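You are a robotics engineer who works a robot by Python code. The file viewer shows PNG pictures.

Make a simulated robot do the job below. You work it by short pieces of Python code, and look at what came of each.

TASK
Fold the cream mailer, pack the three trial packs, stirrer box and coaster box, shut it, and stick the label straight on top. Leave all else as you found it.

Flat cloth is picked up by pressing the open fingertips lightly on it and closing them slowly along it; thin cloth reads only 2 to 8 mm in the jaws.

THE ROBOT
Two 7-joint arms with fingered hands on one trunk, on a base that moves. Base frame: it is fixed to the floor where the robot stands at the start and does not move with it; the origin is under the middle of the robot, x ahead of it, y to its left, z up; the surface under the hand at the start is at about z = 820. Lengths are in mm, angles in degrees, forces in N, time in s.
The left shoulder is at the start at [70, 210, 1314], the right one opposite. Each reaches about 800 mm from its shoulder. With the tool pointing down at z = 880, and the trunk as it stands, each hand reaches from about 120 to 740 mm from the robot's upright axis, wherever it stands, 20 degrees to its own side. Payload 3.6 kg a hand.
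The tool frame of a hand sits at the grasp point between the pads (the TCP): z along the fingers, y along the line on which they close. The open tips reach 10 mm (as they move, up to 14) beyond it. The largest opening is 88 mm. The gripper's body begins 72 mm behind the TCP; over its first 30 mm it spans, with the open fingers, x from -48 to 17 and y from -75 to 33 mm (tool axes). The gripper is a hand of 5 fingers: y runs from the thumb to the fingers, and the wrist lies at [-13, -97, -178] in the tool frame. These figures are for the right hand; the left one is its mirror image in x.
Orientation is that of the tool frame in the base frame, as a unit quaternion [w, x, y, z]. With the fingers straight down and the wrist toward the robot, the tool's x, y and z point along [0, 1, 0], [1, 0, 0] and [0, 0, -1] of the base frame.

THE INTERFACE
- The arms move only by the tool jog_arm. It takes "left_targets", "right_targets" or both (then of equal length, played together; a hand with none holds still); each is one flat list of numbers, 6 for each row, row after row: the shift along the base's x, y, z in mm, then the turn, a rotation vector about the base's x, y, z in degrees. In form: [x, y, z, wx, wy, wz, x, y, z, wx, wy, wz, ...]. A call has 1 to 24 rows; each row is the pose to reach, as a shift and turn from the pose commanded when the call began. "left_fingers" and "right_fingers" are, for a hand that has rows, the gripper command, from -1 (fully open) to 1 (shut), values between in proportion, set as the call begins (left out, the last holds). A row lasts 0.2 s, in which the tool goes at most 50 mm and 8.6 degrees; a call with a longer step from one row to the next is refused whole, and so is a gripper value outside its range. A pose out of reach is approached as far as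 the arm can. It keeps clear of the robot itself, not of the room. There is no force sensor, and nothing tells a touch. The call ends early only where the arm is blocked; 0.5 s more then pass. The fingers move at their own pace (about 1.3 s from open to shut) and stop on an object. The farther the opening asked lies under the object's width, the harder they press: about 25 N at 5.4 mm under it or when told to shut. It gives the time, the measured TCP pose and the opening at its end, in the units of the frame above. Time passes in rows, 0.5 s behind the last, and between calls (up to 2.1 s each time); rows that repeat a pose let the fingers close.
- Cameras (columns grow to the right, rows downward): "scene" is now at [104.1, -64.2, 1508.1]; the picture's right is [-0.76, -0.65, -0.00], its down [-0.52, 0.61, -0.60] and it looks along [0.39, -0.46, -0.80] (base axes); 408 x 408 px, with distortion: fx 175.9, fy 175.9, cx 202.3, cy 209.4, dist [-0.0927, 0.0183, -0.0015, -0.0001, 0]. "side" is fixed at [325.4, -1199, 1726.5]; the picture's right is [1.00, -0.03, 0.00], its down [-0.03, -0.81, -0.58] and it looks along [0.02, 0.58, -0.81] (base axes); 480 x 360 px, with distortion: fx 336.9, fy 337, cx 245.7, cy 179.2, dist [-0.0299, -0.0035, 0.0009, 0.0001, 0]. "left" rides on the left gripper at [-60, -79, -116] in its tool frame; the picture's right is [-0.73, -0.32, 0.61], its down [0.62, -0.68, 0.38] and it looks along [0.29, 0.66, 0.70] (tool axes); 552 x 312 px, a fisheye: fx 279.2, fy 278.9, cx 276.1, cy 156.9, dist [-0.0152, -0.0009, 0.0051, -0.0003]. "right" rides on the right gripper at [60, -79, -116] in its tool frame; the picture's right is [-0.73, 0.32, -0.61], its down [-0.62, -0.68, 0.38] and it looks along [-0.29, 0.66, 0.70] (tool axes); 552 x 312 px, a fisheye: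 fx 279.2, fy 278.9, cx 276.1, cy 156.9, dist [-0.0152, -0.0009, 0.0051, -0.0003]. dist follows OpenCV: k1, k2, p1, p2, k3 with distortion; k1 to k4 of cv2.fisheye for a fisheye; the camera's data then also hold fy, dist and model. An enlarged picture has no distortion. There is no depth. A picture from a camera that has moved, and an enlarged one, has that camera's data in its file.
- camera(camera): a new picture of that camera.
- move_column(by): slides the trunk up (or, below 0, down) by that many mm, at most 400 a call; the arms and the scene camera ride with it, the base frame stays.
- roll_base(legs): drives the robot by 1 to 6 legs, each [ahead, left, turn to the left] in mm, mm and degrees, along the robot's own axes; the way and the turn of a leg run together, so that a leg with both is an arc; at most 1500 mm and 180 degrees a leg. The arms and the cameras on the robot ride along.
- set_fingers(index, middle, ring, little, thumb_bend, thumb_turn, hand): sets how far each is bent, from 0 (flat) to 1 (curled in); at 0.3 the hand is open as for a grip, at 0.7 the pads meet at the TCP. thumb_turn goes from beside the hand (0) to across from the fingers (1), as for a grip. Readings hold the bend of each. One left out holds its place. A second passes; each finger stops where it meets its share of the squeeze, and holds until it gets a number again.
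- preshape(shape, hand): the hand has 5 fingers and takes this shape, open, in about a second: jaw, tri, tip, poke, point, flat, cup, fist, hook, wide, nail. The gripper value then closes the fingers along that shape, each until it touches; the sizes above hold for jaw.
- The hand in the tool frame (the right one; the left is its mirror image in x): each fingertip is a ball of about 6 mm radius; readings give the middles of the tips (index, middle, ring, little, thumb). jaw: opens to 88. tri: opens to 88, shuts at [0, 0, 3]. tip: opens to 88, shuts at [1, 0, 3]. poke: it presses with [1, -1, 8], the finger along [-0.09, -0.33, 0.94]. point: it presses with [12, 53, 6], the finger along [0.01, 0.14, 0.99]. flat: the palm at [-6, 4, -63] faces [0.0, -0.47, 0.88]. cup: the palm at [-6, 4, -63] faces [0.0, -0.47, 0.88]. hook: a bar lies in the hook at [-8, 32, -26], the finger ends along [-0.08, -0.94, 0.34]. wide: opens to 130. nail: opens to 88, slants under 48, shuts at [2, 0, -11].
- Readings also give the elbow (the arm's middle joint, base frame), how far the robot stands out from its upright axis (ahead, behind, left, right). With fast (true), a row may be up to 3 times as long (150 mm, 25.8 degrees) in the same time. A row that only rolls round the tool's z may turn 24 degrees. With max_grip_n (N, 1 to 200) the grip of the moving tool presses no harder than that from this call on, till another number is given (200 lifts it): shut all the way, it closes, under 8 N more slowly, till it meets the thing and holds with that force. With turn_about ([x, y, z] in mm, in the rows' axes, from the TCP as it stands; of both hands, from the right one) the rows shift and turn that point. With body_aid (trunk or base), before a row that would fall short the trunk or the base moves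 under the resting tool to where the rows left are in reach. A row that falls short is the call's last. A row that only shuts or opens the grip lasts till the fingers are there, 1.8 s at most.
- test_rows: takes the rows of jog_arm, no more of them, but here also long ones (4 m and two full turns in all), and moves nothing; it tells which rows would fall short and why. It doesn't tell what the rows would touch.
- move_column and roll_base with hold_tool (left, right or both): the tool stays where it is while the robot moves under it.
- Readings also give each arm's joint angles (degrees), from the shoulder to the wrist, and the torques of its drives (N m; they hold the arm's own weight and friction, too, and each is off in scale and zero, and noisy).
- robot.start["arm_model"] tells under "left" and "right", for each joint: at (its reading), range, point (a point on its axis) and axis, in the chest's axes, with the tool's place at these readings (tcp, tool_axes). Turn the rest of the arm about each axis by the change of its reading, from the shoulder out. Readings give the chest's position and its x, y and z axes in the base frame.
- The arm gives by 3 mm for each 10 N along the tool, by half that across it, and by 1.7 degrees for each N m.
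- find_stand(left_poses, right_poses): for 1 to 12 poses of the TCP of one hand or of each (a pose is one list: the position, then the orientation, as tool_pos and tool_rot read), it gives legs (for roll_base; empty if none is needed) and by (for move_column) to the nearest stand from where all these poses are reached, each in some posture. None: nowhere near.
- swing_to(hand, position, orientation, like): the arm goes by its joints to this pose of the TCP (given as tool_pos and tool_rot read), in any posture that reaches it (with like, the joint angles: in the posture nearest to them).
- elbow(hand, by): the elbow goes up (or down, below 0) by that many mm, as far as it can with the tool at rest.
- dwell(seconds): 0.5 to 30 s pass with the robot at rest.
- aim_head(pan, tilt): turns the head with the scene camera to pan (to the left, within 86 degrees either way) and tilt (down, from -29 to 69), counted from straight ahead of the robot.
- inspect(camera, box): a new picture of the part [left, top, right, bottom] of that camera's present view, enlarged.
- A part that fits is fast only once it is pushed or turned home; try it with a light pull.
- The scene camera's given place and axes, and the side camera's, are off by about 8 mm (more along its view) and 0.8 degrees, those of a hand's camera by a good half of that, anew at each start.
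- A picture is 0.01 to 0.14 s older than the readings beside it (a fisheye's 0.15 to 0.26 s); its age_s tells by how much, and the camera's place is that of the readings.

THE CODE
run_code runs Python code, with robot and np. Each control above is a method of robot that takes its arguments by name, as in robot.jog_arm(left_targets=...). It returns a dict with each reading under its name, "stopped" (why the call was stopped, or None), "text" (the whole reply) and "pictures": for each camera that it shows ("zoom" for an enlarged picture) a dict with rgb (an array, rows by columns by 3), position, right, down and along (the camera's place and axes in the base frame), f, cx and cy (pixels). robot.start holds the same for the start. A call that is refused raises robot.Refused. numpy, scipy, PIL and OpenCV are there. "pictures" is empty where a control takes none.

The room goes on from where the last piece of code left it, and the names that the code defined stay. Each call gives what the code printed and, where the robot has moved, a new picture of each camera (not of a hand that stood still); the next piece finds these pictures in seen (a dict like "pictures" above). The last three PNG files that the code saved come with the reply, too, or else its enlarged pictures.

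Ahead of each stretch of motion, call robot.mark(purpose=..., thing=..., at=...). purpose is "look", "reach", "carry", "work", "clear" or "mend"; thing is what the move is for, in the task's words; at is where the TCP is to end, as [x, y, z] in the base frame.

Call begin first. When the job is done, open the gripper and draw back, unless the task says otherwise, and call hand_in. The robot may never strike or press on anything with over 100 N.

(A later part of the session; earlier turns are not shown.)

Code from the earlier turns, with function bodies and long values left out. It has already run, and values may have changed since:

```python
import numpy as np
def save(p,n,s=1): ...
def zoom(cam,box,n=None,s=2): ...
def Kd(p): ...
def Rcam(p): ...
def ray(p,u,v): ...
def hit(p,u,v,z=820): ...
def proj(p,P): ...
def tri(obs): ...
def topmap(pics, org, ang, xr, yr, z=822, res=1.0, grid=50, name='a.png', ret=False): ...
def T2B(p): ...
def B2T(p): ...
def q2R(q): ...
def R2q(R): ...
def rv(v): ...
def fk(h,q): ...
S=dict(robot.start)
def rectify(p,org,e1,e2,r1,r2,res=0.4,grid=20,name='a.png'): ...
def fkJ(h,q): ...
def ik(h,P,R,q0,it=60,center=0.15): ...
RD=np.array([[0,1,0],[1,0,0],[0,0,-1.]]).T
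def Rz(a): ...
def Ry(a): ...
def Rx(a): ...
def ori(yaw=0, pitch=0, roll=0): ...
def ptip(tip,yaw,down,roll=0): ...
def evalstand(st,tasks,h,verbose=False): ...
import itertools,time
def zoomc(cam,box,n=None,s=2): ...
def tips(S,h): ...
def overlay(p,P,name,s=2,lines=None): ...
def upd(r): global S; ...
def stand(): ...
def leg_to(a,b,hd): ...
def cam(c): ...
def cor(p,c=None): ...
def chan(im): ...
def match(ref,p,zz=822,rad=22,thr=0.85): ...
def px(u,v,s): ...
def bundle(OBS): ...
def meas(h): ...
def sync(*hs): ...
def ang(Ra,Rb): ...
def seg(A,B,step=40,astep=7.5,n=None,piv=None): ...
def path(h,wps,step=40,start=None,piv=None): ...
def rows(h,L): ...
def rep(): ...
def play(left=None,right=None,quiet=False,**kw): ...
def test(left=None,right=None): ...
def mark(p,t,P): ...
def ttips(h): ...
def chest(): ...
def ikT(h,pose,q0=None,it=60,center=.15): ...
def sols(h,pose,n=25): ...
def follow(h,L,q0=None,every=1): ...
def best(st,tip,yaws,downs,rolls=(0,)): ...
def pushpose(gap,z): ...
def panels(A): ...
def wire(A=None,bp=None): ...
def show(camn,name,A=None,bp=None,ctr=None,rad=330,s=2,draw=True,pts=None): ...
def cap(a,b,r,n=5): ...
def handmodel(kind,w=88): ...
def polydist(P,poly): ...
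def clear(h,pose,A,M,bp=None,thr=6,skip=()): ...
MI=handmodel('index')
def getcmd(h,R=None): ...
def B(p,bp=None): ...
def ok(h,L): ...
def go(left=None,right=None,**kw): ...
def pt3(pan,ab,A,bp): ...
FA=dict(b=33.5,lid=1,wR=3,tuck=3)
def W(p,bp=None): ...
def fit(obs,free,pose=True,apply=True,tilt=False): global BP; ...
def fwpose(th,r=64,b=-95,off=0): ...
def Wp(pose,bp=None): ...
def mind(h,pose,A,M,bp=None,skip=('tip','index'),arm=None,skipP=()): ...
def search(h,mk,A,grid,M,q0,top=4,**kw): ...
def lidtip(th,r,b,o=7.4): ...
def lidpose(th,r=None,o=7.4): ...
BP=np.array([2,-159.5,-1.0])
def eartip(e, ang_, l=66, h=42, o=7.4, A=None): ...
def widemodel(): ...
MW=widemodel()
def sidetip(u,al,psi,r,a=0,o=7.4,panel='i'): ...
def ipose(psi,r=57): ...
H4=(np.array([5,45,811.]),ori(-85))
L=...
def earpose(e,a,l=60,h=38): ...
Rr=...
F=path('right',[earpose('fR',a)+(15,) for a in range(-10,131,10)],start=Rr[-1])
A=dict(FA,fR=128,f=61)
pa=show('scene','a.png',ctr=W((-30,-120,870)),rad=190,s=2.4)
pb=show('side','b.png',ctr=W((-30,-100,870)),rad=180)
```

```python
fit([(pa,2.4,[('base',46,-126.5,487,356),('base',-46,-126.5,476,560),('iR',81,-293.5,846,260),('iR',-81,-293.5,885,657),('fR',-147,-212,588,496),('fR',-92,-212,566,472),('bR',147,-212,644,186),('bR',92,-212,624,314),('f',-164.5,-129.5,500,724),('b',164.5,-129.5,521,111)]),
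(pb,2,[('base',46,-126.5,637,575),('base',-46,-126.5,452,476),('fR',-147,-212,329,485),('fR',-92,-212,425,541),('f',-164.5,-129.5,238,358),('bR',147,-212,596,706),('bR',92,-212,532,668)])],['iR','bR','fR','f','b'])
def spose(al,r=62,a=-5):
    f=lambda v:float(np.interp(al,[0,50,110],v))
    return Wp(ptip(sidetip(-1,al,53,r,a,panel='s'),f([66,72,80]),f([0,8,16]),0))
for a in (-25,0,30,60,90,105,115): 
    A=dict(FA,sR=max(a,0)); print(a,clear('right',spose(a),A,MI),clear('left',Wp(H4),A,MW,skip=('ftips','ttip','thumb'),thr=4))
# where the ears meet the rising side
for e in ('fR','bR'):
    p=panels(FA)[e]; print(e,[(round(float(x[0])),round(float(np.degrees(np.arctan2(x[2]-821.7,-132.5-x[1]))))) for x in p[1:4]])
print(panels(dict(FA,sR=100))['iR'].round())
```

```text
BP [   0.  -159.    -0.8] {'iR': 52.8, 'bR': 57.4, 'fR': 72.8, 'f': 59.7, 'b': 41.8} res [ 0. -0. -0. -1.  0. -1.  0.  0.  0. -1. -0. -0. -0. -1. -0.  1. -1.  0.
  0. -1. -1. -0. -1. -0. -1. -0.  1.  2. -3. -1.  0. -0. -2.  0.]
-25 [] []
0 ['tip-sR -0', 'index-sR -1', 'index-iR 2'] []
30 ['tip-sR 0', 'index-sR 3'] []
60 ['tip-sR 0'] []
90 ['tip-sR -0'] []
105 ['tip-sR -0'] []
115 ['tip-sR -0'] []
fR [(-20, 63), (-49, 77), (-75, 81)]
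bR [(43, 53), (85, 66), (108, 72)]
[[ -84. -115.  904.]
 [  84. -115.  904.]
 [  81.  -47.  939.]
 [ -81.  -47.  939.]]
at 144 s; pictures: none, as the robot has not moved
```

```python
def spose(al,r=62,a=-25):
    f=lambda v:float(np.interp(al,[0,50,110],v))
    return Wp(ptip(sidetip(-1,al,53,r,a,panel='s'),f([56,66,80]),f([0,6,16]),f([10,5,0])))
Rr=path('right',[Wp(ptip((-118,-205,850),44,18,42))+(25,),Wp(ptip((-118,-205,797),48,4,25))+(25,),Wp(ptip((-65,-197,793),53,0,14))+(28,),spose(-15)+(22,)])
print([round(mind('right',p,FA,MI,skip=())) for p in Rr])
F=path('right',[spose(a)+(15,) for a in range(-5,86,10)],start=Rr[-1]); assert ok('right',Rr+F)
for a in (0,30,60,90,110): print(a,clear('right',spose(a),dict(FA,sR=a),MI))
mark('reach','cream mailer',Rr[-1][0]); go(right=Rr,quiet=True)
mark('work','cream mailer',spose(110)[0]); go(right=F)
A=dict(FA,sR=82,fR=85,bR=85)
print(S['right_fingertips'][0],B(ttips('right')[0]))
pa=show('scene','a.png',A=A,ctr=W((0,-120,880)),rad=190,s=2.4); pb=show('side','b.png',A=A,ctr=W((0,-100,880)),rad=180); pl=show('left','c.png',A=A)
```

```text
[29, 34, 26, 21, 24, 31, 21, 18, 20, 18, 16, 14]
0 ['tip-sR -0', 'index-sR -1', 'index-iR 2']
30 ['tip-sR 0', 'index-sR 3']
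60 ['tip-sR -0']
90 ['tip-sR -0', 'index-fR -4']
110 ['tip-sR -0', 'index-fR -4']
left [   2.2 -114.6  815.8] err [-3.  -0.4  4.8] 0.9 w 129.9 q [ 40.  36. -68.  94.  80. -57. -54.] elb [-216.  167. 1049.]
right [ -38.3 -370.7  827.4] err [ 0.6 -2.2 -1. ] 0.3 w 54.9 q [-24.  36.   0. 111.  92. -54. -74.] elb [-343. -619. 1006.]
[7.3, 84.4, -23.7] [ -21.66623635 -146.77276144  884.6108522 ]
at 150 s; pictures: scene, right, side, a.png, b.png, c.png
```

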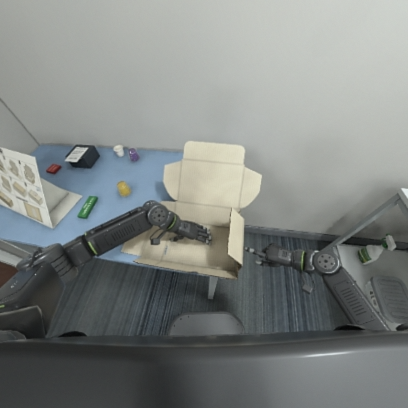

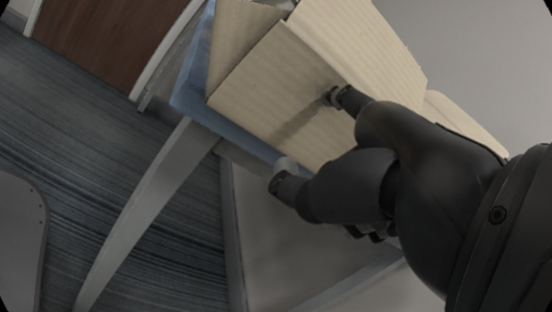

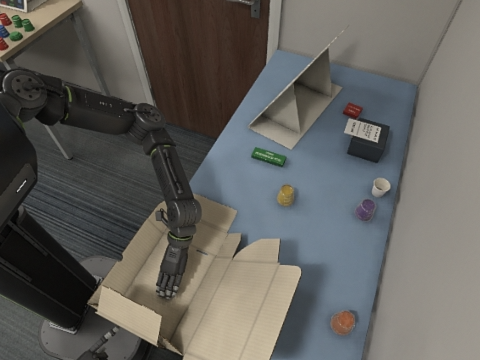

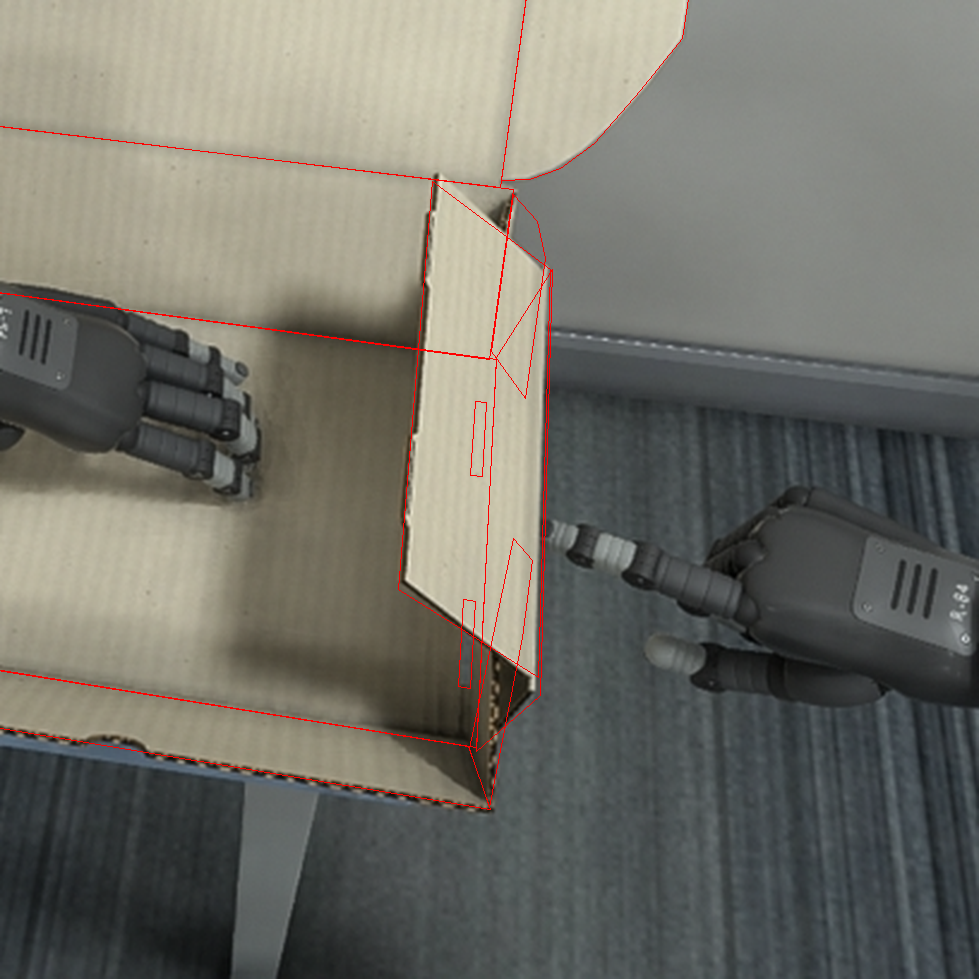

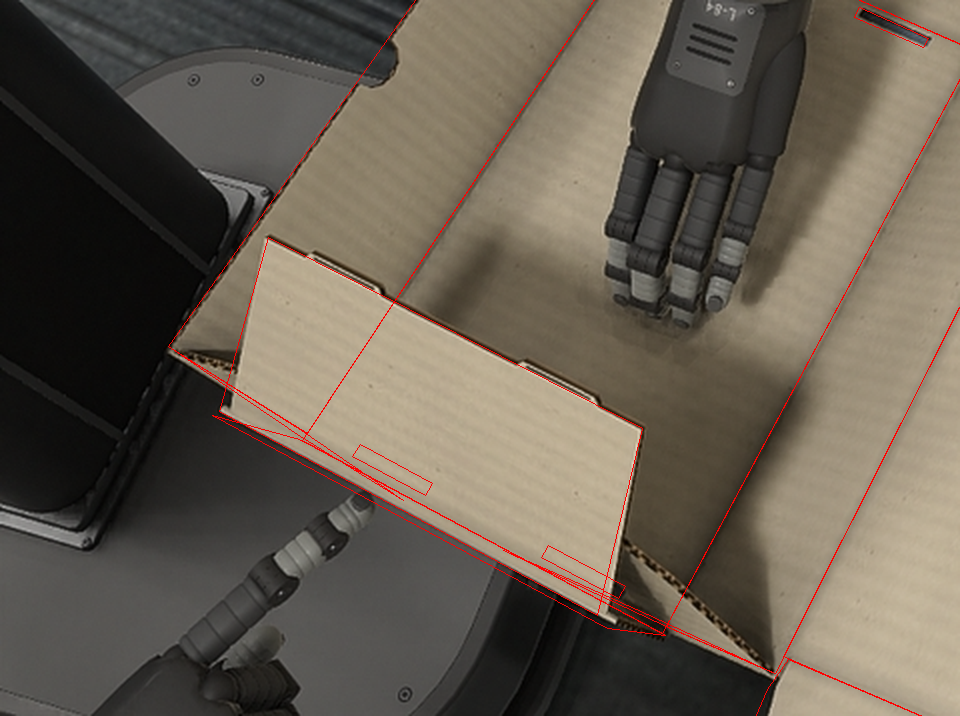

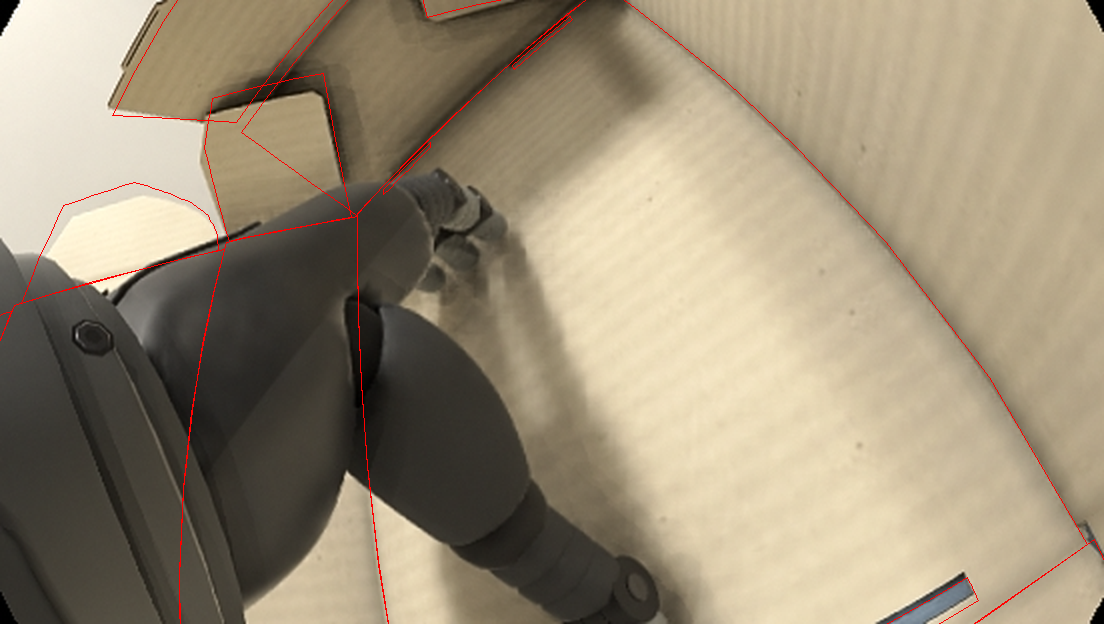

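```python
go(right=path('right',[spose(95)+(6,)]),quiet=True)
upd(robot.dwell(seconds=4))
A=dict(FA,sR=92,fR=110,bR=110)
pb=show('side','c.png',A=A,ctr=W((0,-100,880)),rad=180)
mark('clear','cream mailer',spose(25)[0])
go(right=path('right',[spose(a)+(20,) for a in (78,60,42,26)]))
FA.update(sR=52,fR=76,bR=72)
pa=show('scene','a.png',ctr=W((0,-120,880)),rad=190,s=2.4); pb=show('side','b.png',ctr=W((0,-100,880)),rad=180)
```

```text
left [   1.9 -114.2  815.6] err [-3.3 -0.   4.6] 0.9 w 129.7 q [ 40.  36. -68.  94.  80. -57. -54.] elb [-215.  167. 1047.]
right [ -55.5 -399.6  776.3] err [-0.8 -0.2 -1.9] 0.2 w 51.0 q [-31.  24.   8.  98. 107. -54. -93.] elb [-390. -581.  993.]
at 157 s; pictures: scene, right, side, c.png, a.png, b.png
```

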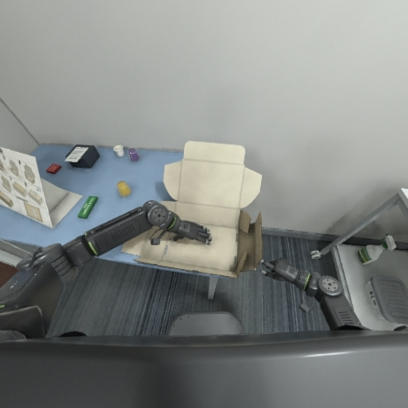

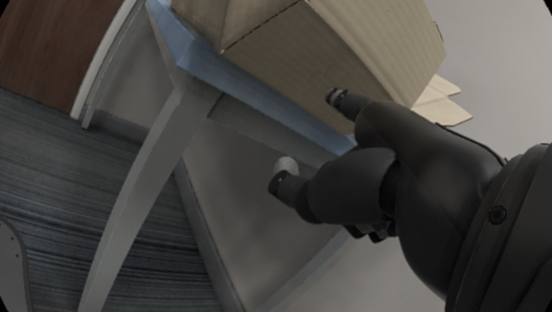

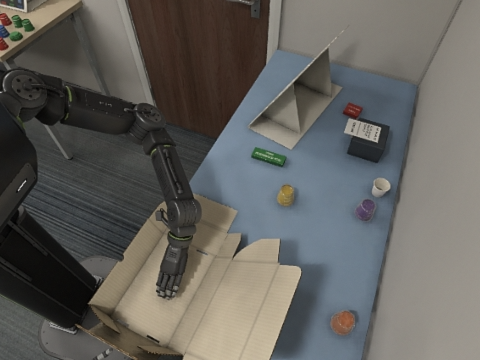

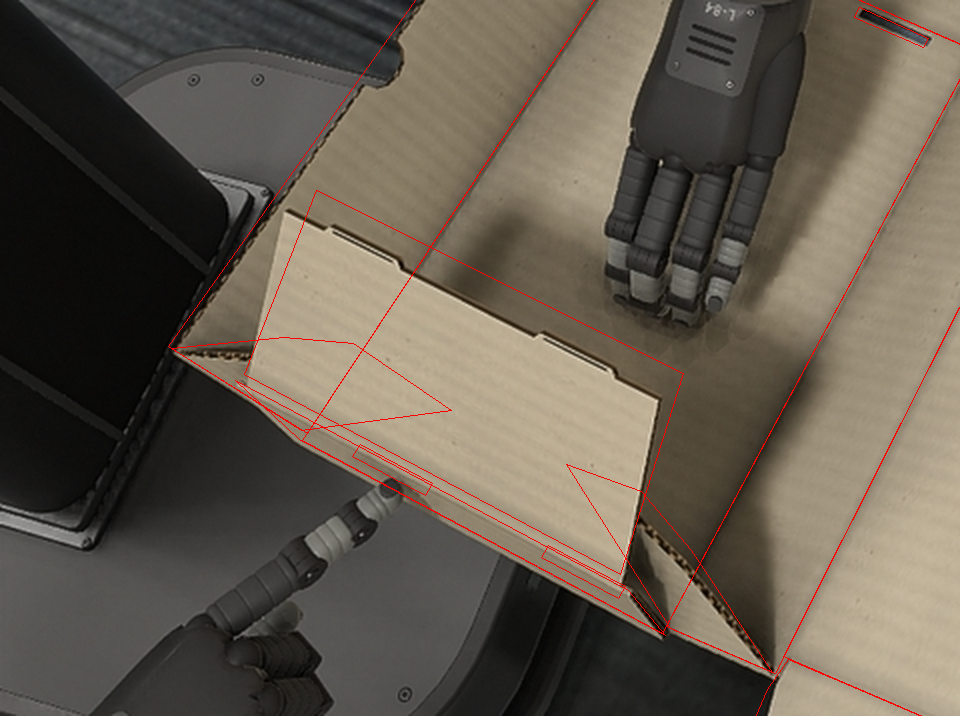

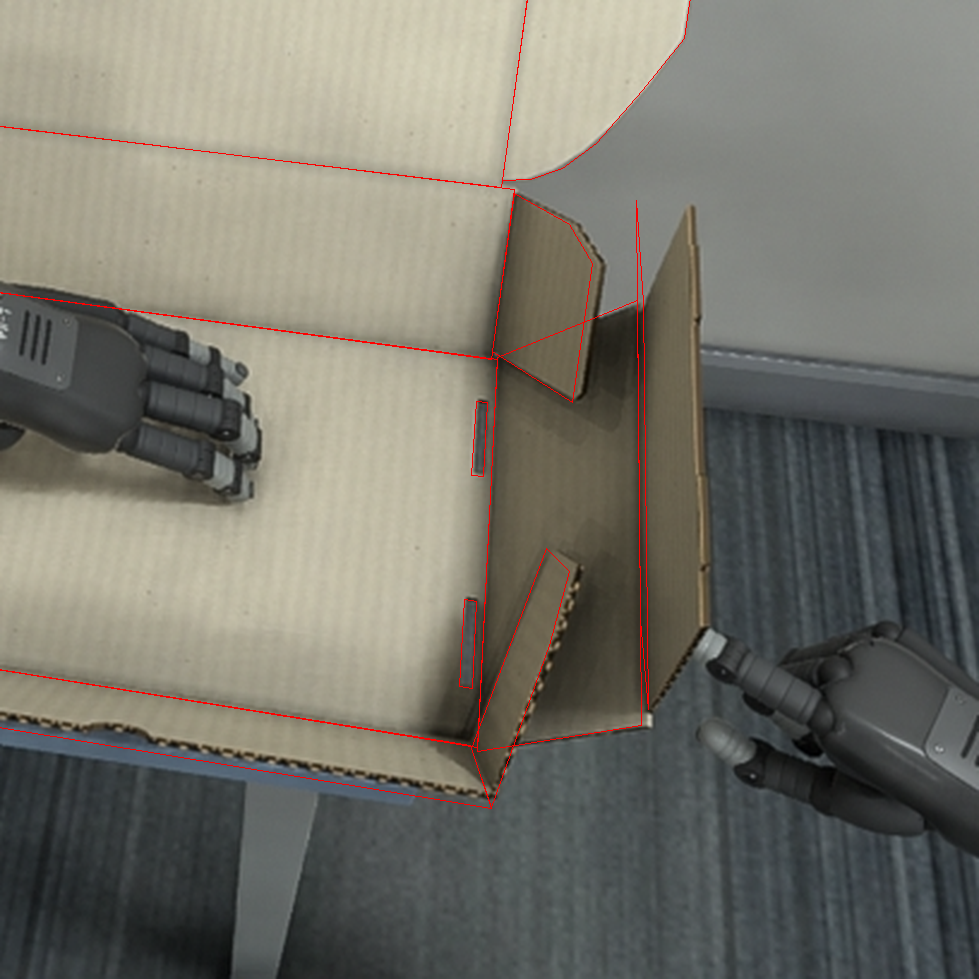

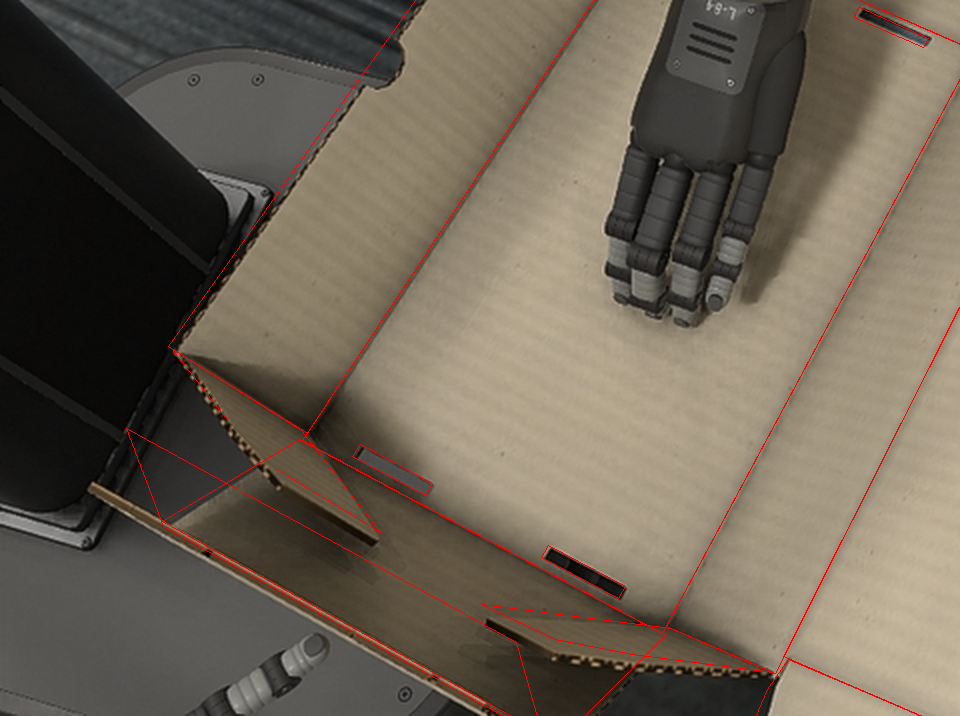

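```python
fit([(pa,2.4,[('base',46,-126.5,480,438),('base',-46,-126.5,468,643),('iR',81,-293.5,692,207),('iR',-81,-293.5,704,628),('sR',-88,-211,650,726),('fR',-147,-212,581,567),('bR',147,-212,603,265),('bR',92,-212,584,396),('f',-164.5,-129.5,495,799),('b',164.5,-129.5,514,190)]),
(pb,2,[('base',46,-126.5,585,572),('base',-46,-126.5,392,470),('fR',-147,-212,279,488),('fR',-92,-212,376,543),('f',-164.5,-129.5,176,351),('bR',147,-212,553,658),('bR',92,-212,486,623),('iR',-81,-293.5,90,487),('sR',-88,-211,166,527)])],['iR','sR','bR','fR','f','b'])
pa=show('scene','a.png',ctr=W((0,30,880)),rad=330,s=2.6)
zoomc('side',[90,280,200,360],'b.png',2)
```

```text
BP [   0.3 -158.9   -0.7] {'iR': 42.3, 'sR': 49.7, 'bR': 68.3, 'fR': 72.9, 'f': 62.4, 'b': 41.7} res [-0. -1.  0. -1. -0. -1.  1. -0. -1.  0.  0. -0.  1. -1.  0.  0. -1. -1.
 -0. -1. -0. -0.  0. -0. -0. -1.  0.  1. -1. -1. -0. -0. -2. -0. -1. -1.
 -2.  1.]
at 157 s; pictures: a.png, b.png
```

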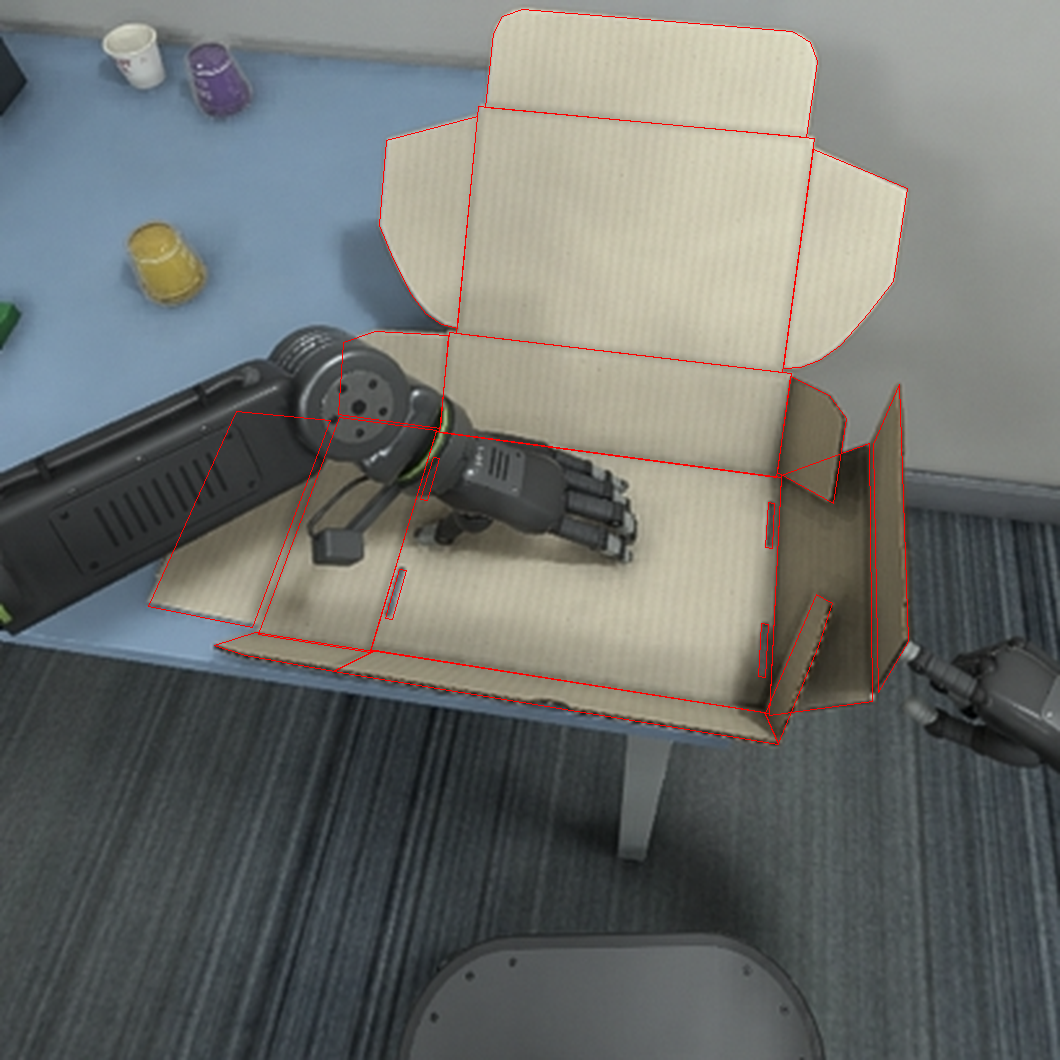

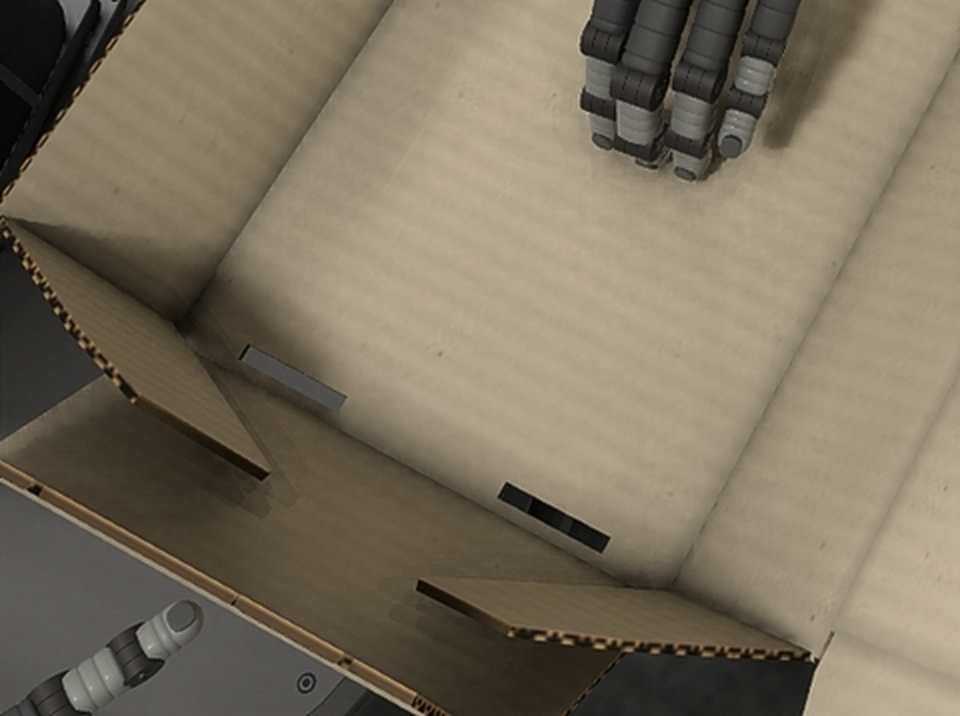

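```python
TIPR=np.array([9.6,82,-21.3]); TIP=TIPR
def ptipL(tip,yaw,down,roll=0,t=None):
    R=Rz(yaw)@Ry(down)@Rx(roll)@Ry(-37)@RD
    return np.array(tip,float)-R@((TIPR*[-1,1,1]) if t is None else t),R
def earA(e,a):
    A=dict(FA); A[e]=max(a,0)
    if e=='bL': A['b']=float(np.interp(a,[0,20,70,100,130],[42,52,52,48,40]))
    else: A['f']=88
    return A
for e in ('bL','fL'):
  for a in (-15,0,30,60,90,125):
    A=earA(e,a); t=eartip(e,a,62,50 if e=='bL' else 45,A=A); out=[]
    for g in itertools.product((-30,-45,-60,-75,-90,-105),(15,30,45),(-60,-30,0,30,60)):
        d=mind('left',Wp(ptipL(t,*g)),A,MI,skip=('tip',) if a not in(0,) else ('tip','index'))
        if d>3: out.append(g)
    print(e,a,t.round(),{y:[(d,r) for yy,d,r in out if yy==y and d<45] for y in (-45,-60,-75,-90)})
```

```text
bL -15 [139. 187. 838.] {-45: [], -60: [], -75: [], -90: [(30, 60)]}
bL 0 [129. 192. 850.] {-45: [(30, 30), (30, 60)], -60: [(30, 30), (30, 60)], -75: [(30, 30), (30, 60)], -90: [(30, 30), (30, 60)]}
bL 30 [ 98. 187. 876.] {-45: [], -60: [], -75: [], -90: []}
bL 60 [ 78. 167. 892.] {-45: [], -60: [(15, -60), (15, -30), (15, 0), (15, 30), (15, 60)], -75: [(15, -60), (15, -30), (15, 0), (15, 30), (15, 60), (30, -60), (30, -30), (30, 0), (30, 30), (30, 60)], -90: [(15, -60), (15, -30), (15, 0), (15, 30), (15, 60), (30, -60), (30, -30), (30, 0), (30, 30), (30, 60)]}
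bL 90 [ 72. 137. 900.] {-45: [(15, -60), (15, -30), (15, 0), (15, 30), (15, 60), (30, -60), (30, -30), (30, 0), (30, 30), (30, 60)], -60: [(15, -60), (15, -30), (15, 0), (15, 30), (15, 60), (30, -60), (30, -30), (30, 0), (30, 30), (30, 60)], -75: [(15, -60), (15, -30), (15, 0), (15, 30), (15, 60), (30, -60), (30, -30), (30, 0), (30, 30), (30, 60)], -90: [(15, -60), (15, -30), (15, 0), (15, 30), (15, 60), (30, -60), (30, -30), (30, 0), (30, 30), (30, 60)]}
bL 125 [ 88. 100. 896.] {-45: [(15, -60), (15, -30), (15, 0), (15, 30), (15, 60), (30, -60), (30, -30), (30, 0), (30, 30), (30, 60)], -60: [(15, -60), (15, -30), (15, 0), (15, 30), (15, 60), (30, -60), (30, -30), (30, 0), (30, 30), (30, 60)], -75: [(15, -60), (15, -30), (15, 0), (15, 30), (15, 60), (30, -60), (30, -30), (30, 0), (30, 30), (30, 60)], -90: [(15, -60), (15, -30), (15, 0), (15, 30), (15, 60), (30, -60), (30, -30), (30, 0), (30, 30), (30, 60)]}
fL -15 [-111.  187.  866.] {-45: [(15, -60), (15, -30), (15, 0), (15, 30), (15, 60), (30, -60), (30, -30), (30, 0), (30, 30), (30, 60)], -60: [(15, -60), (15, -30), (15, 0), (15, 30), (15, 60), (30, -60), (30, -30), (30, 0), (30, 30), (30, 60)], -75: [(15, -60), (15, 0), (15, 30), (15, 60), (30, -60), (30, -30), (30, 0), (30, 30), (30, 60)], -90: [(15, 30), (15, 60), (30, -60), (30, -30), (30, 0), (30, 30), (30, 60)]}
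fL 0 [-95. 192. 866.] {-45: [(15, -60), (15, -30), (15, 0), (15, 30), (15, 60), (30, -60), (30, -30), (30, 0), (30, 30), (30, 60)], -60: [(15, -60), (15, 0), (15, 30), (15, 60), (30, -60), (30, -30), (30, 0), (30, 30), (30, 60)], -75: [(15, 30), (15, 60), (30, -60), (30, -30), (30, 0), (30, 30), (30, 60)], -90: [(15, 30), (15, 60), (30, -60), (30, -30), (30, 0), (30, 30), (30, 60)]}
fL 30 [-63. 187. 868.] {-45: [(15, 0), (15, 30), (15, 60), (30, -60), (30, -30), (30, 0), (30, 30), (30, 60)], -60: [(15, 0), (15, 30), (15, 60), (30, -60), (30, -30), (30, 0), (30, 30), (30, 60)], -75: [(15, 30), (15, 60), (30, -60), (30, -30), (30, 0), (30, 30), (30, 60)], -90: [(15, 30), (15, 60), (30, -60), (30, -30), (30, 0), (30, 30), (30, 60)]}
fL 60 [-38. 167. 868.] {-45: [(15, 30), (15, 60), (30, -60), (30, -30), (30, 0), (30, 30), (30, 60)], -60: [(15, 30), (15, 60), (30, -60), (30, -30), (30, 0), (30, 30), (30, 60)], -75: [(15, 30), (15, 60), (30, -60), (30, -30), (30, 0), (30, 30), (30, 60)], -90: [(15, 30), (15, 60), (30, -60), (30, -30), (30, 0), (30, 30), (30, 60)]}
fL 90 [-26. 137. 869.] {-45: [(15, 30), (15, 60), (30, -60), (30, -30), (30, 0), (30, 30), (30, 60)], -60: [(15, 30), (15, 60), (30, -60), (30, -30), (30, 0), (30, 30), (30, 60)], -75: [(15, 30), (15, 60), (30, -60), (30, -30), (30, 0), (30, 30), (30, 60)], -90: [(15, 30), (15, 60), (30, -60), (30, -30), (30, 0), (30, 30), (30, 60)]}
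fL 125 [-33. 100. 869.] {-45: [], -60: [(15, 30), (15, 60), (30, 0), (30, 30), (30, 60)], -75: [(15, 30), (15, 60), (30, -30), (30, 0), (30, 30), (30, 60)], -90: [(15, 30), (15, 60), (30, -60), (30, -30), (30, 0), (30, 30), (30, 60)]}
at 157 s; pictures: none, as the robot has not moved
```

```python
TL=[('bL0',ptipL((135,190,845),-60,30,35)),('bL60',ptipL((78,167,892),-65,22,20)),('bL125',ptipL((88,100,896),-68,22,10)),
('fL0',ptipL((-105,190,866),-50,28,0)),('fL125',ptipL((-33,100,869),-75,30,0)),
('catch',ptipL((45,120,922),-80,3,0)),('plate',ptipL((-27,118,900),-85,3,0))]
TR=[('pinch',(np.array([-86.5,-30,870.]),ori(0,0,0))),('pinch2',(np.array([-86.5,-30,870.]),ori(0,15,20))),('roll0',(np.array([-5,-140,900.]),ori(90,55))),('roll1',(np.array([-5,-129,862.]),ori(90,0)))]
def ev(st,tasks,h,q0):
    x,y,hd,zc=st; Rb=Rz(hd); c=np.array([x,y,zc]); out=[]; q=q0
    for n,p in tasks:
        P,R=Wp(p); q,e,mg,pts=ik(h,Rb.T@(P-c),Rb.T@R,q0,45); out.append(int(mg if e<2 else -e))
    return out
res=[]
for st in list(itertools.product([-440,-400,-365],[-200,-140,-80],[-12,0,10],[1200,1260,1320]))+[(-401,-237,9.7,1244),(-401,-237,9.7,1300)]:
    l=ev(st,TL,'left',[25,40,-30,95,-60,50,40]) ; l2=ev(st,TL,'left',[35,40,-50,95,80,-50,-50]); l=list(np.maximum(l,l2)); r=ev(st,TR,'right',[10,45,-20,110,60,-50,-20])
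    res.append((min(l+[max(r[:2])]+r[2:]),st,[int(x) for x in l],r))
for r in sorted(res,key=lambda r:-r[0])[:10]+res[-2:]: print(r)
```

```text
(12, (-401, -237, 9.7, 1244), [35, 32, 34, 28, 34, 13, 14], [3, 14, 12, 26])
(9, (-400, -200, -12, 1200), [50, 28, 37, 13, 20, 28, 29], [0, 12, 9, 22])
(9, (-365, -200, 0, 1260), [47, 46, 45, 21, 29, 24, 23], [7, 14, 9, 25])
(9, (-365, -200, 10, 1260), [42, 39, 41, 22, 35, 20, 20], [7, 11, 9, 23])
(8, (-440, -200, 0, 1200), [38, 37, 38, 17, 33, 19, 20], [-2, 10, 8, 22])
(8, (-365, -200, -12, 1200), [43, 26, 30, 11, 15, 32, 32], [3, 8, 11, 23])
(8, (-365, -200, -12, 1260), [52, 34, 39, 22, 24, 28, 28], [7, 18, 8, 24])
(np.int64(8), (-401, -237, 9.7, 1300), [34, 32, 33, 38, 35, 8, 10], [8, 24, 8, 28])
(7, (-400, -200, 0, 1260), [44, 42, 43, 23, 35, 21, 21], [6, 16, 7, 25])
(7, (-400, -200, 10, 1260), [39, 36, 38, 26, 36, 17, 17], [6, 12, 7, 27])
(12, (-401, -237, 9.7, 1244), [35, 32, 34, 28, 34, 13, 14], [3, 14, 12, 26])
(np.int64(8), (-401, -237, 9.7, 1300), [34, 32, 33, 38, 35, 8, 10], [8, 24, 8, 28])
at 157 s; pictures: none, as the robot has not moved
```

```python
print(BP,FA)
rep()
```

```text
[   0.30213303 -158.90503012   -0.70333478] {'b': 41.7, 'lid': -1.0, 'wR': 18.9, 'tuck': -0.2, 'f': 62.4, 'fR': 72.9, 'sL': 0.0, 'sR': 49.7, 'wL': -0.7, 'bR': 68.3, 'iR': 42.3}
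left [   1.9 -114.2  815.6] err [-3.3 -0.   4.6] 0.9 w 129.7 q [ 40.  36. -68.  94.  80. -57. -54.] elb [-215.  167. 1047.]
right [ -55.5 -399.6  776.3] err [-0.8 -0.2 -1.9] 0.2 w 51.0 q [-31.  24.   8.  98. 107. -54. -93.] elb [-390. -581.  993.]
at 157 s; pictures: none, as the robot has not moved
```

```python
p1=show('scene','s.png',rad=380,s=3)
p2=show('side','d.png',rad=380,s=3)
p3=cam('left')
```

```text
at 157 s; pictures: s.png, d.png
```

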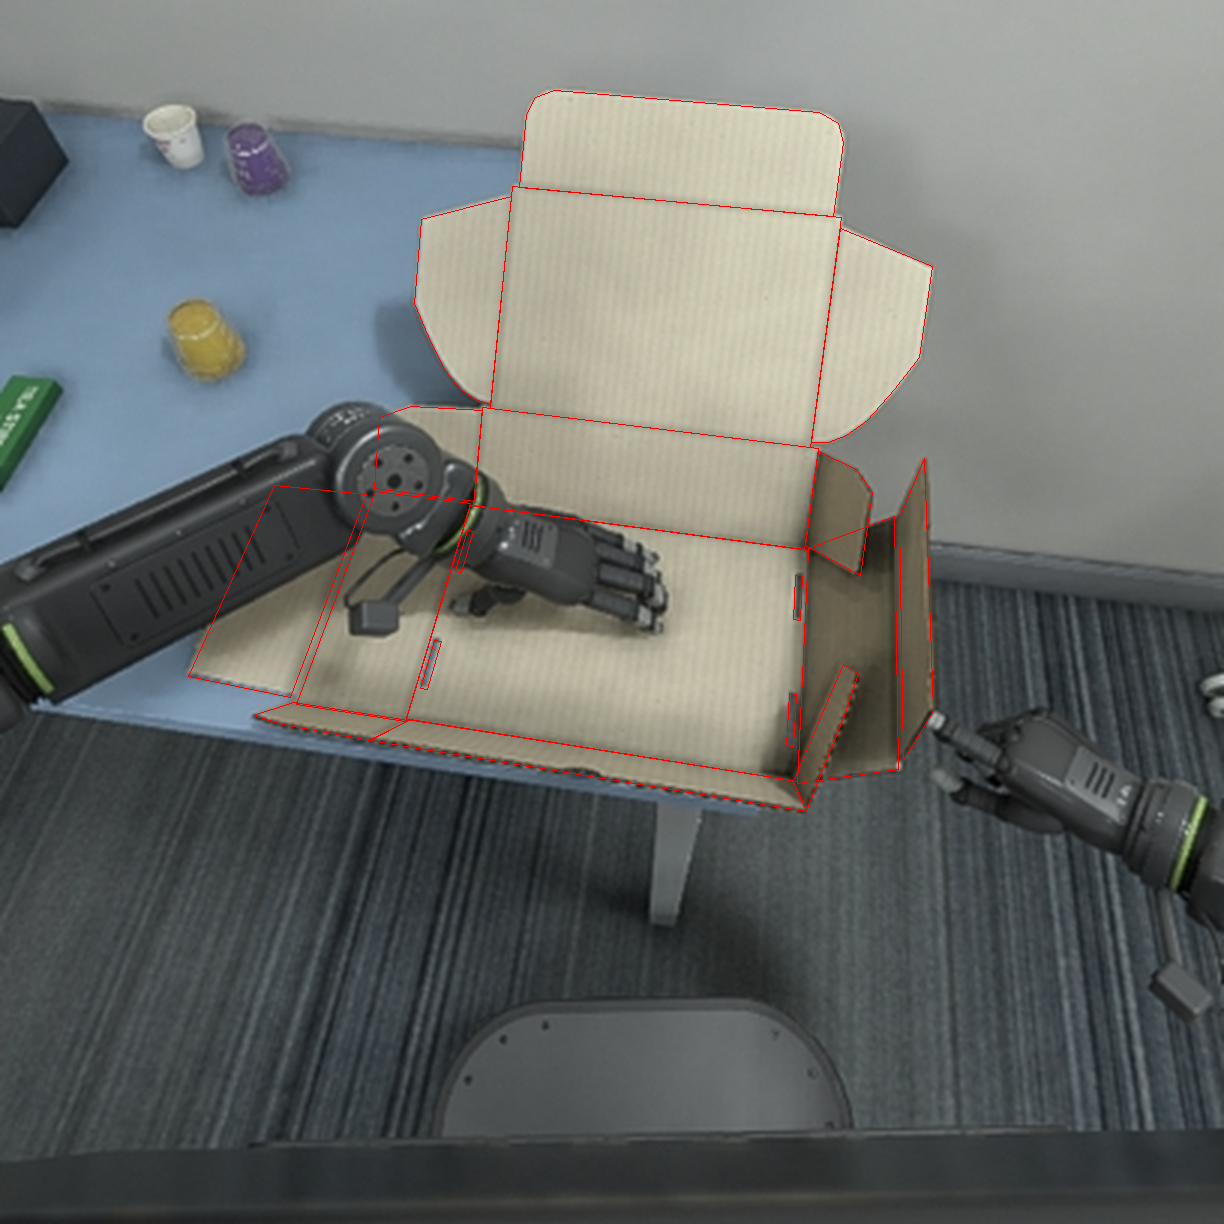

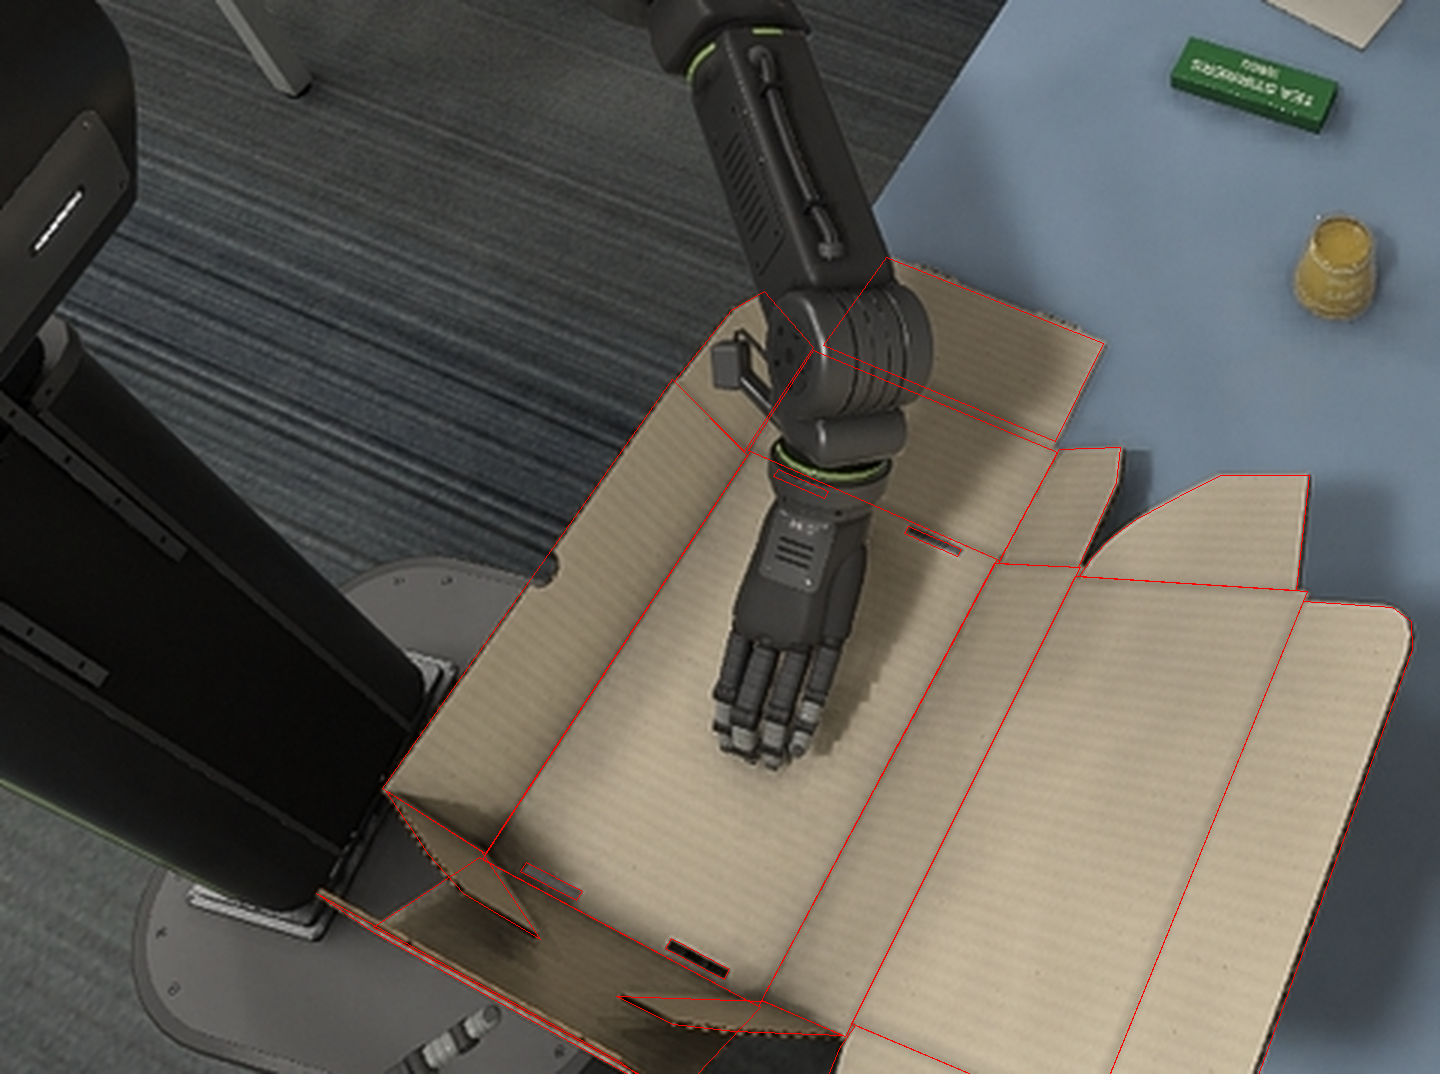

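```python
print(TL); print(TR); print(TIP,TIPR)
MJ70=handmodel('jaw',70); MJ0=handmodel('jaw',2)
for b in (-30,0,20):
  for pit,rol in ((15,20),(10,20),(15,30),(5,30),(20,10)):
    Rr=ori(0,pit,rol); pre=Wp(((-104,b,935),Rr)); g=Wp(((-88,b,872),Rr))
    L=path('right',[((-130,-430,830),ori(50,30,10)),((-150,-330,940),ori(20,20,20)),pre,g],45)
    q=S['right_joint angles']; mm=[]
    for p in L:
        q,e,mg,pts=ikT('right',p,q,25); mm.append(mg if e<2 else -e)
    print(b,pit,rol,len(L),'min',round(min(mm)),'last',round(mm[-1]),q.round(),pts[3].round(),pts[5].round(),ok('right',L))
```

```text
37502 ],
       [ 0.16121014, -0.98503583,  0.06095659],
       [ 0.49673176,  0.02761372, -0.86746472]]))), ('bL60', (array([ 76.75510144, 244.71951863, 856.95750221]), array([[ 0.90579786,  0.21592408,  0.36456416],
       [ 0.28101239, -0.95009273, -0.13548375],
       [ 0.31711555,  0.22516794, -0.9212693 ]]))), ('bL125', (array([ 80.21941041, 175.25613484, 856.68299866]), array([[ 0.93746591,  0.26366466,  0.2272413 ],
       [ 0.3086024 , -0.93156315, -0.19223597],
       [ 0.16100379,  0.25034188, -0.95467624]]))), ('fL0', (array([-147.56382411,  255.66053904,  832.13461221]), array([[ 0.76604444,  0.63487383,  0.10055414],
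       [ 0.64278761, -0.75661316, -0.11983575],
       [ 0.        ,  0.15643447, -0.98768834]]))), ('fL125', (array([-44.12023266, 178.59282499, 837.86548081]), array([[ 0.96592583,  0.25688985,  0.03154211],
       [ 0.25881905, -0.95872596, -0.11771675],
       [ 0.        ,  0.12186934, -0.99254615]]))), ('catch', (array([ 44.71765386, 176.88546119, 858.48768162]), array([[ 0.98480775,  0.14396086,  0.09710283],
       [ 0.17364818, -0.81644263, -0.55069751],
       [ 0.        ,  0.5591929 , -0.82903757]]))), ('plate', (array([-22.32337711, 174.69360292, 836.48768162]), array([[ 0.9961947 ,  0.07225539,  0.04873687],
       [ 0.08715574, -0.82588283, -0.55706501],
       [ 0.        ,  0.5591929 , -0.82903757]])))]
[('pinch', (array([-86.5, -30. , 870. ]), array([[ 0.,  1.,  0.],
       [ 1.,  0.,  0.],
       [ 0.,  0., -1.]]))), ('pinch2', (array([-86.5, -30. , 870. ]), array([[-0.08852133,  0.96592583,  0.24321035],
       [ 0.93969262,  0.        ,  0.34202014],
       [ 0.33036609,  0.25881905, -0.90767337]]))), ('roll0', (array([  -5., -140.,  900.]), array([[-1.00000000e+00,  1.27359553e-16,  1.81888292e-16],
       [ 2.22044605e-16,  5.73576436e-01,  8.19152044e-01],
       [ 0.00000000e+00,  8.19152044e-01, -5.73576436e-01]]))), ('roll1', (array([  -5., -129.,  862.]), array([[-1.00000000e+00,  2.22044605e-16,  0.00000000e+00],
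       [ 2.22044605e-16,  1.00000000e+00,  0.00000000e+00],
       [ 0.00000000e+00,  0.00000000e+00, -1.00000000e+00]])))]
[  9.6  82.  -21.3] [  9.6  82.  -21.3]
right right hand would fall short: row 6, 7, 8, 9, 10, 11, 12, 13 (row 6: joint 4 at its end (1 is at the shoulder); short by 10.0 mm and 2.0 degrees; another posture of the arm reaches the last pose; with body_aid the robot looks for a place from which the rows are in reach)
-30 15 20 13 min -100 last 14 [-26.  10. -43. 130. -41. -57.  60.] [-409. -482.  962.] [-225. -259. 1004.] False
right right hand would fall short: row 6, 7, 8, 9, 10, 11, 12, 13 (row 6: joint 4 at its end (1 is at the shoulder); short by 10.0 mm and 2.0 degrees; another posture of the arm reaches the last pose; with body_aid the robot looks for a place from which the rows are in reach)
-30 10 20 13 min -104 last 13 [-26.   7. -40. 131. -35. -61.  54.] [-410. -467.  960.] [-213. -259. 1016.] False
right right hand would fall short: row 6, 7, 8, 9, 10, 11, 12 (row 6: joint 4 at its end (1 is at the shoulder); short by 10.0 mm and 2.0 degrees; another posture of the arm reaches the last pose; with body_aid the robot looks for a place from which the rows are in reach)
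-30 15 30 13 min -96 last 14 [-27.  16. -40. 130. -35. -47.  67.] [-402. -515.  968.] [-221. -286.  990.] False
right right hand would fall short: row 6, 7, 8, 9, 10, 11, 12, 13 (row 6: joint 4 at its end (1 is at the shoulder); short by 10.0 mm and 2.0 degrees; another posture of the arm reaches the last pose; with body_aid the robot looks for a place from which the rows are in reach)
-30 5 30 13 min -100 last 11 [-24.  13. -37. 133. -20. -57.  59.] [-393. -499.  960.] [-199. -286. 1011.] False
right right hand would fall short: row 6, 7, 8, 9, 10, 11, 12, 13 (row 6: joint 4 at its end (1 is at the shoulder); short by 10.0 mm and 2.0 degrees; another posture of the arm reaches the last pose; with body_aid the robot looks for a place from which the rows are in reach)
-30 20 10 13 min -102 last 18 [-28.   4. -45. 126. -57. -59.  58.] [-425. -452.  965.] [-239. -229. 1001.] False
right right hand would fall short: row 6, 7, 8, 9, 10, 11, 12, 13 (row 6: joint 4 at its end (1 is at the shoulder); short by 10.0 mm and 2.0 degrees; another posture of the arm reaches the last pose; with body_aid the robot looks for a place from which the rows are in reach)
0 15 20 13 min -97 last 18 [-24.   5. -46. 126. -45. -58.  60.] [-404. -455.  957.] [-224. -229. 1004.] False
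right right hand would fall short: row 6, 7, 8, 9, 10, 11, 12, 13 (row 6: joint 4 at its end (1 is at the shoulder); short by 10.0 mm and 2.0 degrees; another posture of the arm reaches the last pose; with body_aid the robot looks for a place from which the rows are in reach)
0 10 20 13 min -102 last 17 [-24.   2. -44. 127. -38. -62.  55.] [-404. -442.  956.] [-212. -229. 1016.] False
right right hand would fall short: row 6, 7, 8, 9, 10, 11, 12 (row 6: joint 4 at its end (1 is at the shoulder); short by 10.0 mm and 2.0 degrees; another posture of the arm reaches the last pose; with body_aid the robot looks for a place from which the rows are in reach)
0 15 30 13 min -96 last 17 [-23.  12. -45. 127. -38. -50.  69.] [-391. -492.  958.] [-221. -256.  990.] False
right right hand would fall short: row 6, 7, 8, 9, 10, 11, 12, 13 (row 6: joint 4 at its end (1 is at the shoulder); short by 10.0 mm and 2.0 degrees; another posture of the arm reaches the last pose; with body_aid the robot looks for a place from which the rows are in reach)
0 5 30 13 min -98 last 15 [-22.   9. -41. 129. -24. -59.  60.] [-386. -473.  953.] [-198. -256. 1011.] False
right right hand would fall short: row 6, 7, 8, 9, 10, 11, 12, 13 (row 6: joint 4 at its end (1 is at the shoulder); short by 10.0 mm and 2.0 degrees; another posture of the arm reaches the last pose; with body_aid the robot looks for a place from which the rows are in reach)
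0 20 10 13 min -99 last 21 [-26.  -0. -48. 122. -60. -60.  59.] [-417. -427.  961.] [-238. -199. 1001.] False
right right hand would fall short: row 6, 7, 8, 9, 10, 11, 12, 13, 14 (row 6: joint 4 at its end (1 is at the shoulder); short by 10.0 mm and 2.0 degrees; another posture of the arm reaches the last pose; with body_aid the robot looks for a place from which the rows are in reach)
20 15 20 14 min -99 last 21 [-23.   2. -48. 123. -47. -59.  61.] [-399. -438.  954.] [-224. -209. 1004.] False
right right hand would fall short: row 6, 7, 8, 9, 10, 11, 12, 13, 14 (row 6: joint 4 at its end (1 is at the shoulder); short by 10.0 mm and 2.0 degrees; another posture of the arm reaches the last pose; with body_aid the robot looks for a place from which the rows are in reach)
20 10 20 14 min -103 last 19 [-22.  -0. -45. 124. -40. -62.  56.] [-399. -425.  954.] [-212. -209. 1016.] False
right right hand would fall short: row 6, 7, 8, 9, 10, 11, 12, 13 (row 6: joint 4 at its end (1 is at the shoulder); short by 10.0 mm and 2.0 degrees; another posture of the arm reaches the last pose; with body_aid the robot looks for a place from which the rows are in reach)
20 15 30 14 min -96 last 20 [-21.  10. -48. 124. -40. -52.  70.] [-382. -477.  952.] [-220. -236.  990.] False
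right right hand would fall short: row 6, 7, 8, 9, 10, 11, 12, 13, 14 (row 6: joint 4 at its end (1 is at the shoulder); short by 10.0 mm and 2.0 degrees; another posture of the arm reaches the last pose; with body_aid the robot looks for a place from which the rows are in reach)
20 5 30 14 min -100 last 17 [-20.   6. -44. 127. -27. -60.  61.] [-380. -457.  949.] [-198. -236. 1011.] False
right right hand would fall short: row 6, 7, 8, 9, 10, 11, 12, 13, 14 (row 6: joint 4 at its end (1 is at the shoulder); short by 10.0 mm and 2.0 degrees; another posture of the arm reaches the last pose; with body_aid the robot looks for a place from which the rows are in reach)
20 20 10 14 min -101 last 20 [-24.  -3. -50. 119. -61. -61.  60.] [-412. -411.  959.] [-238. -179. 1001.] False
at 157 s; pictures: scene, side
```

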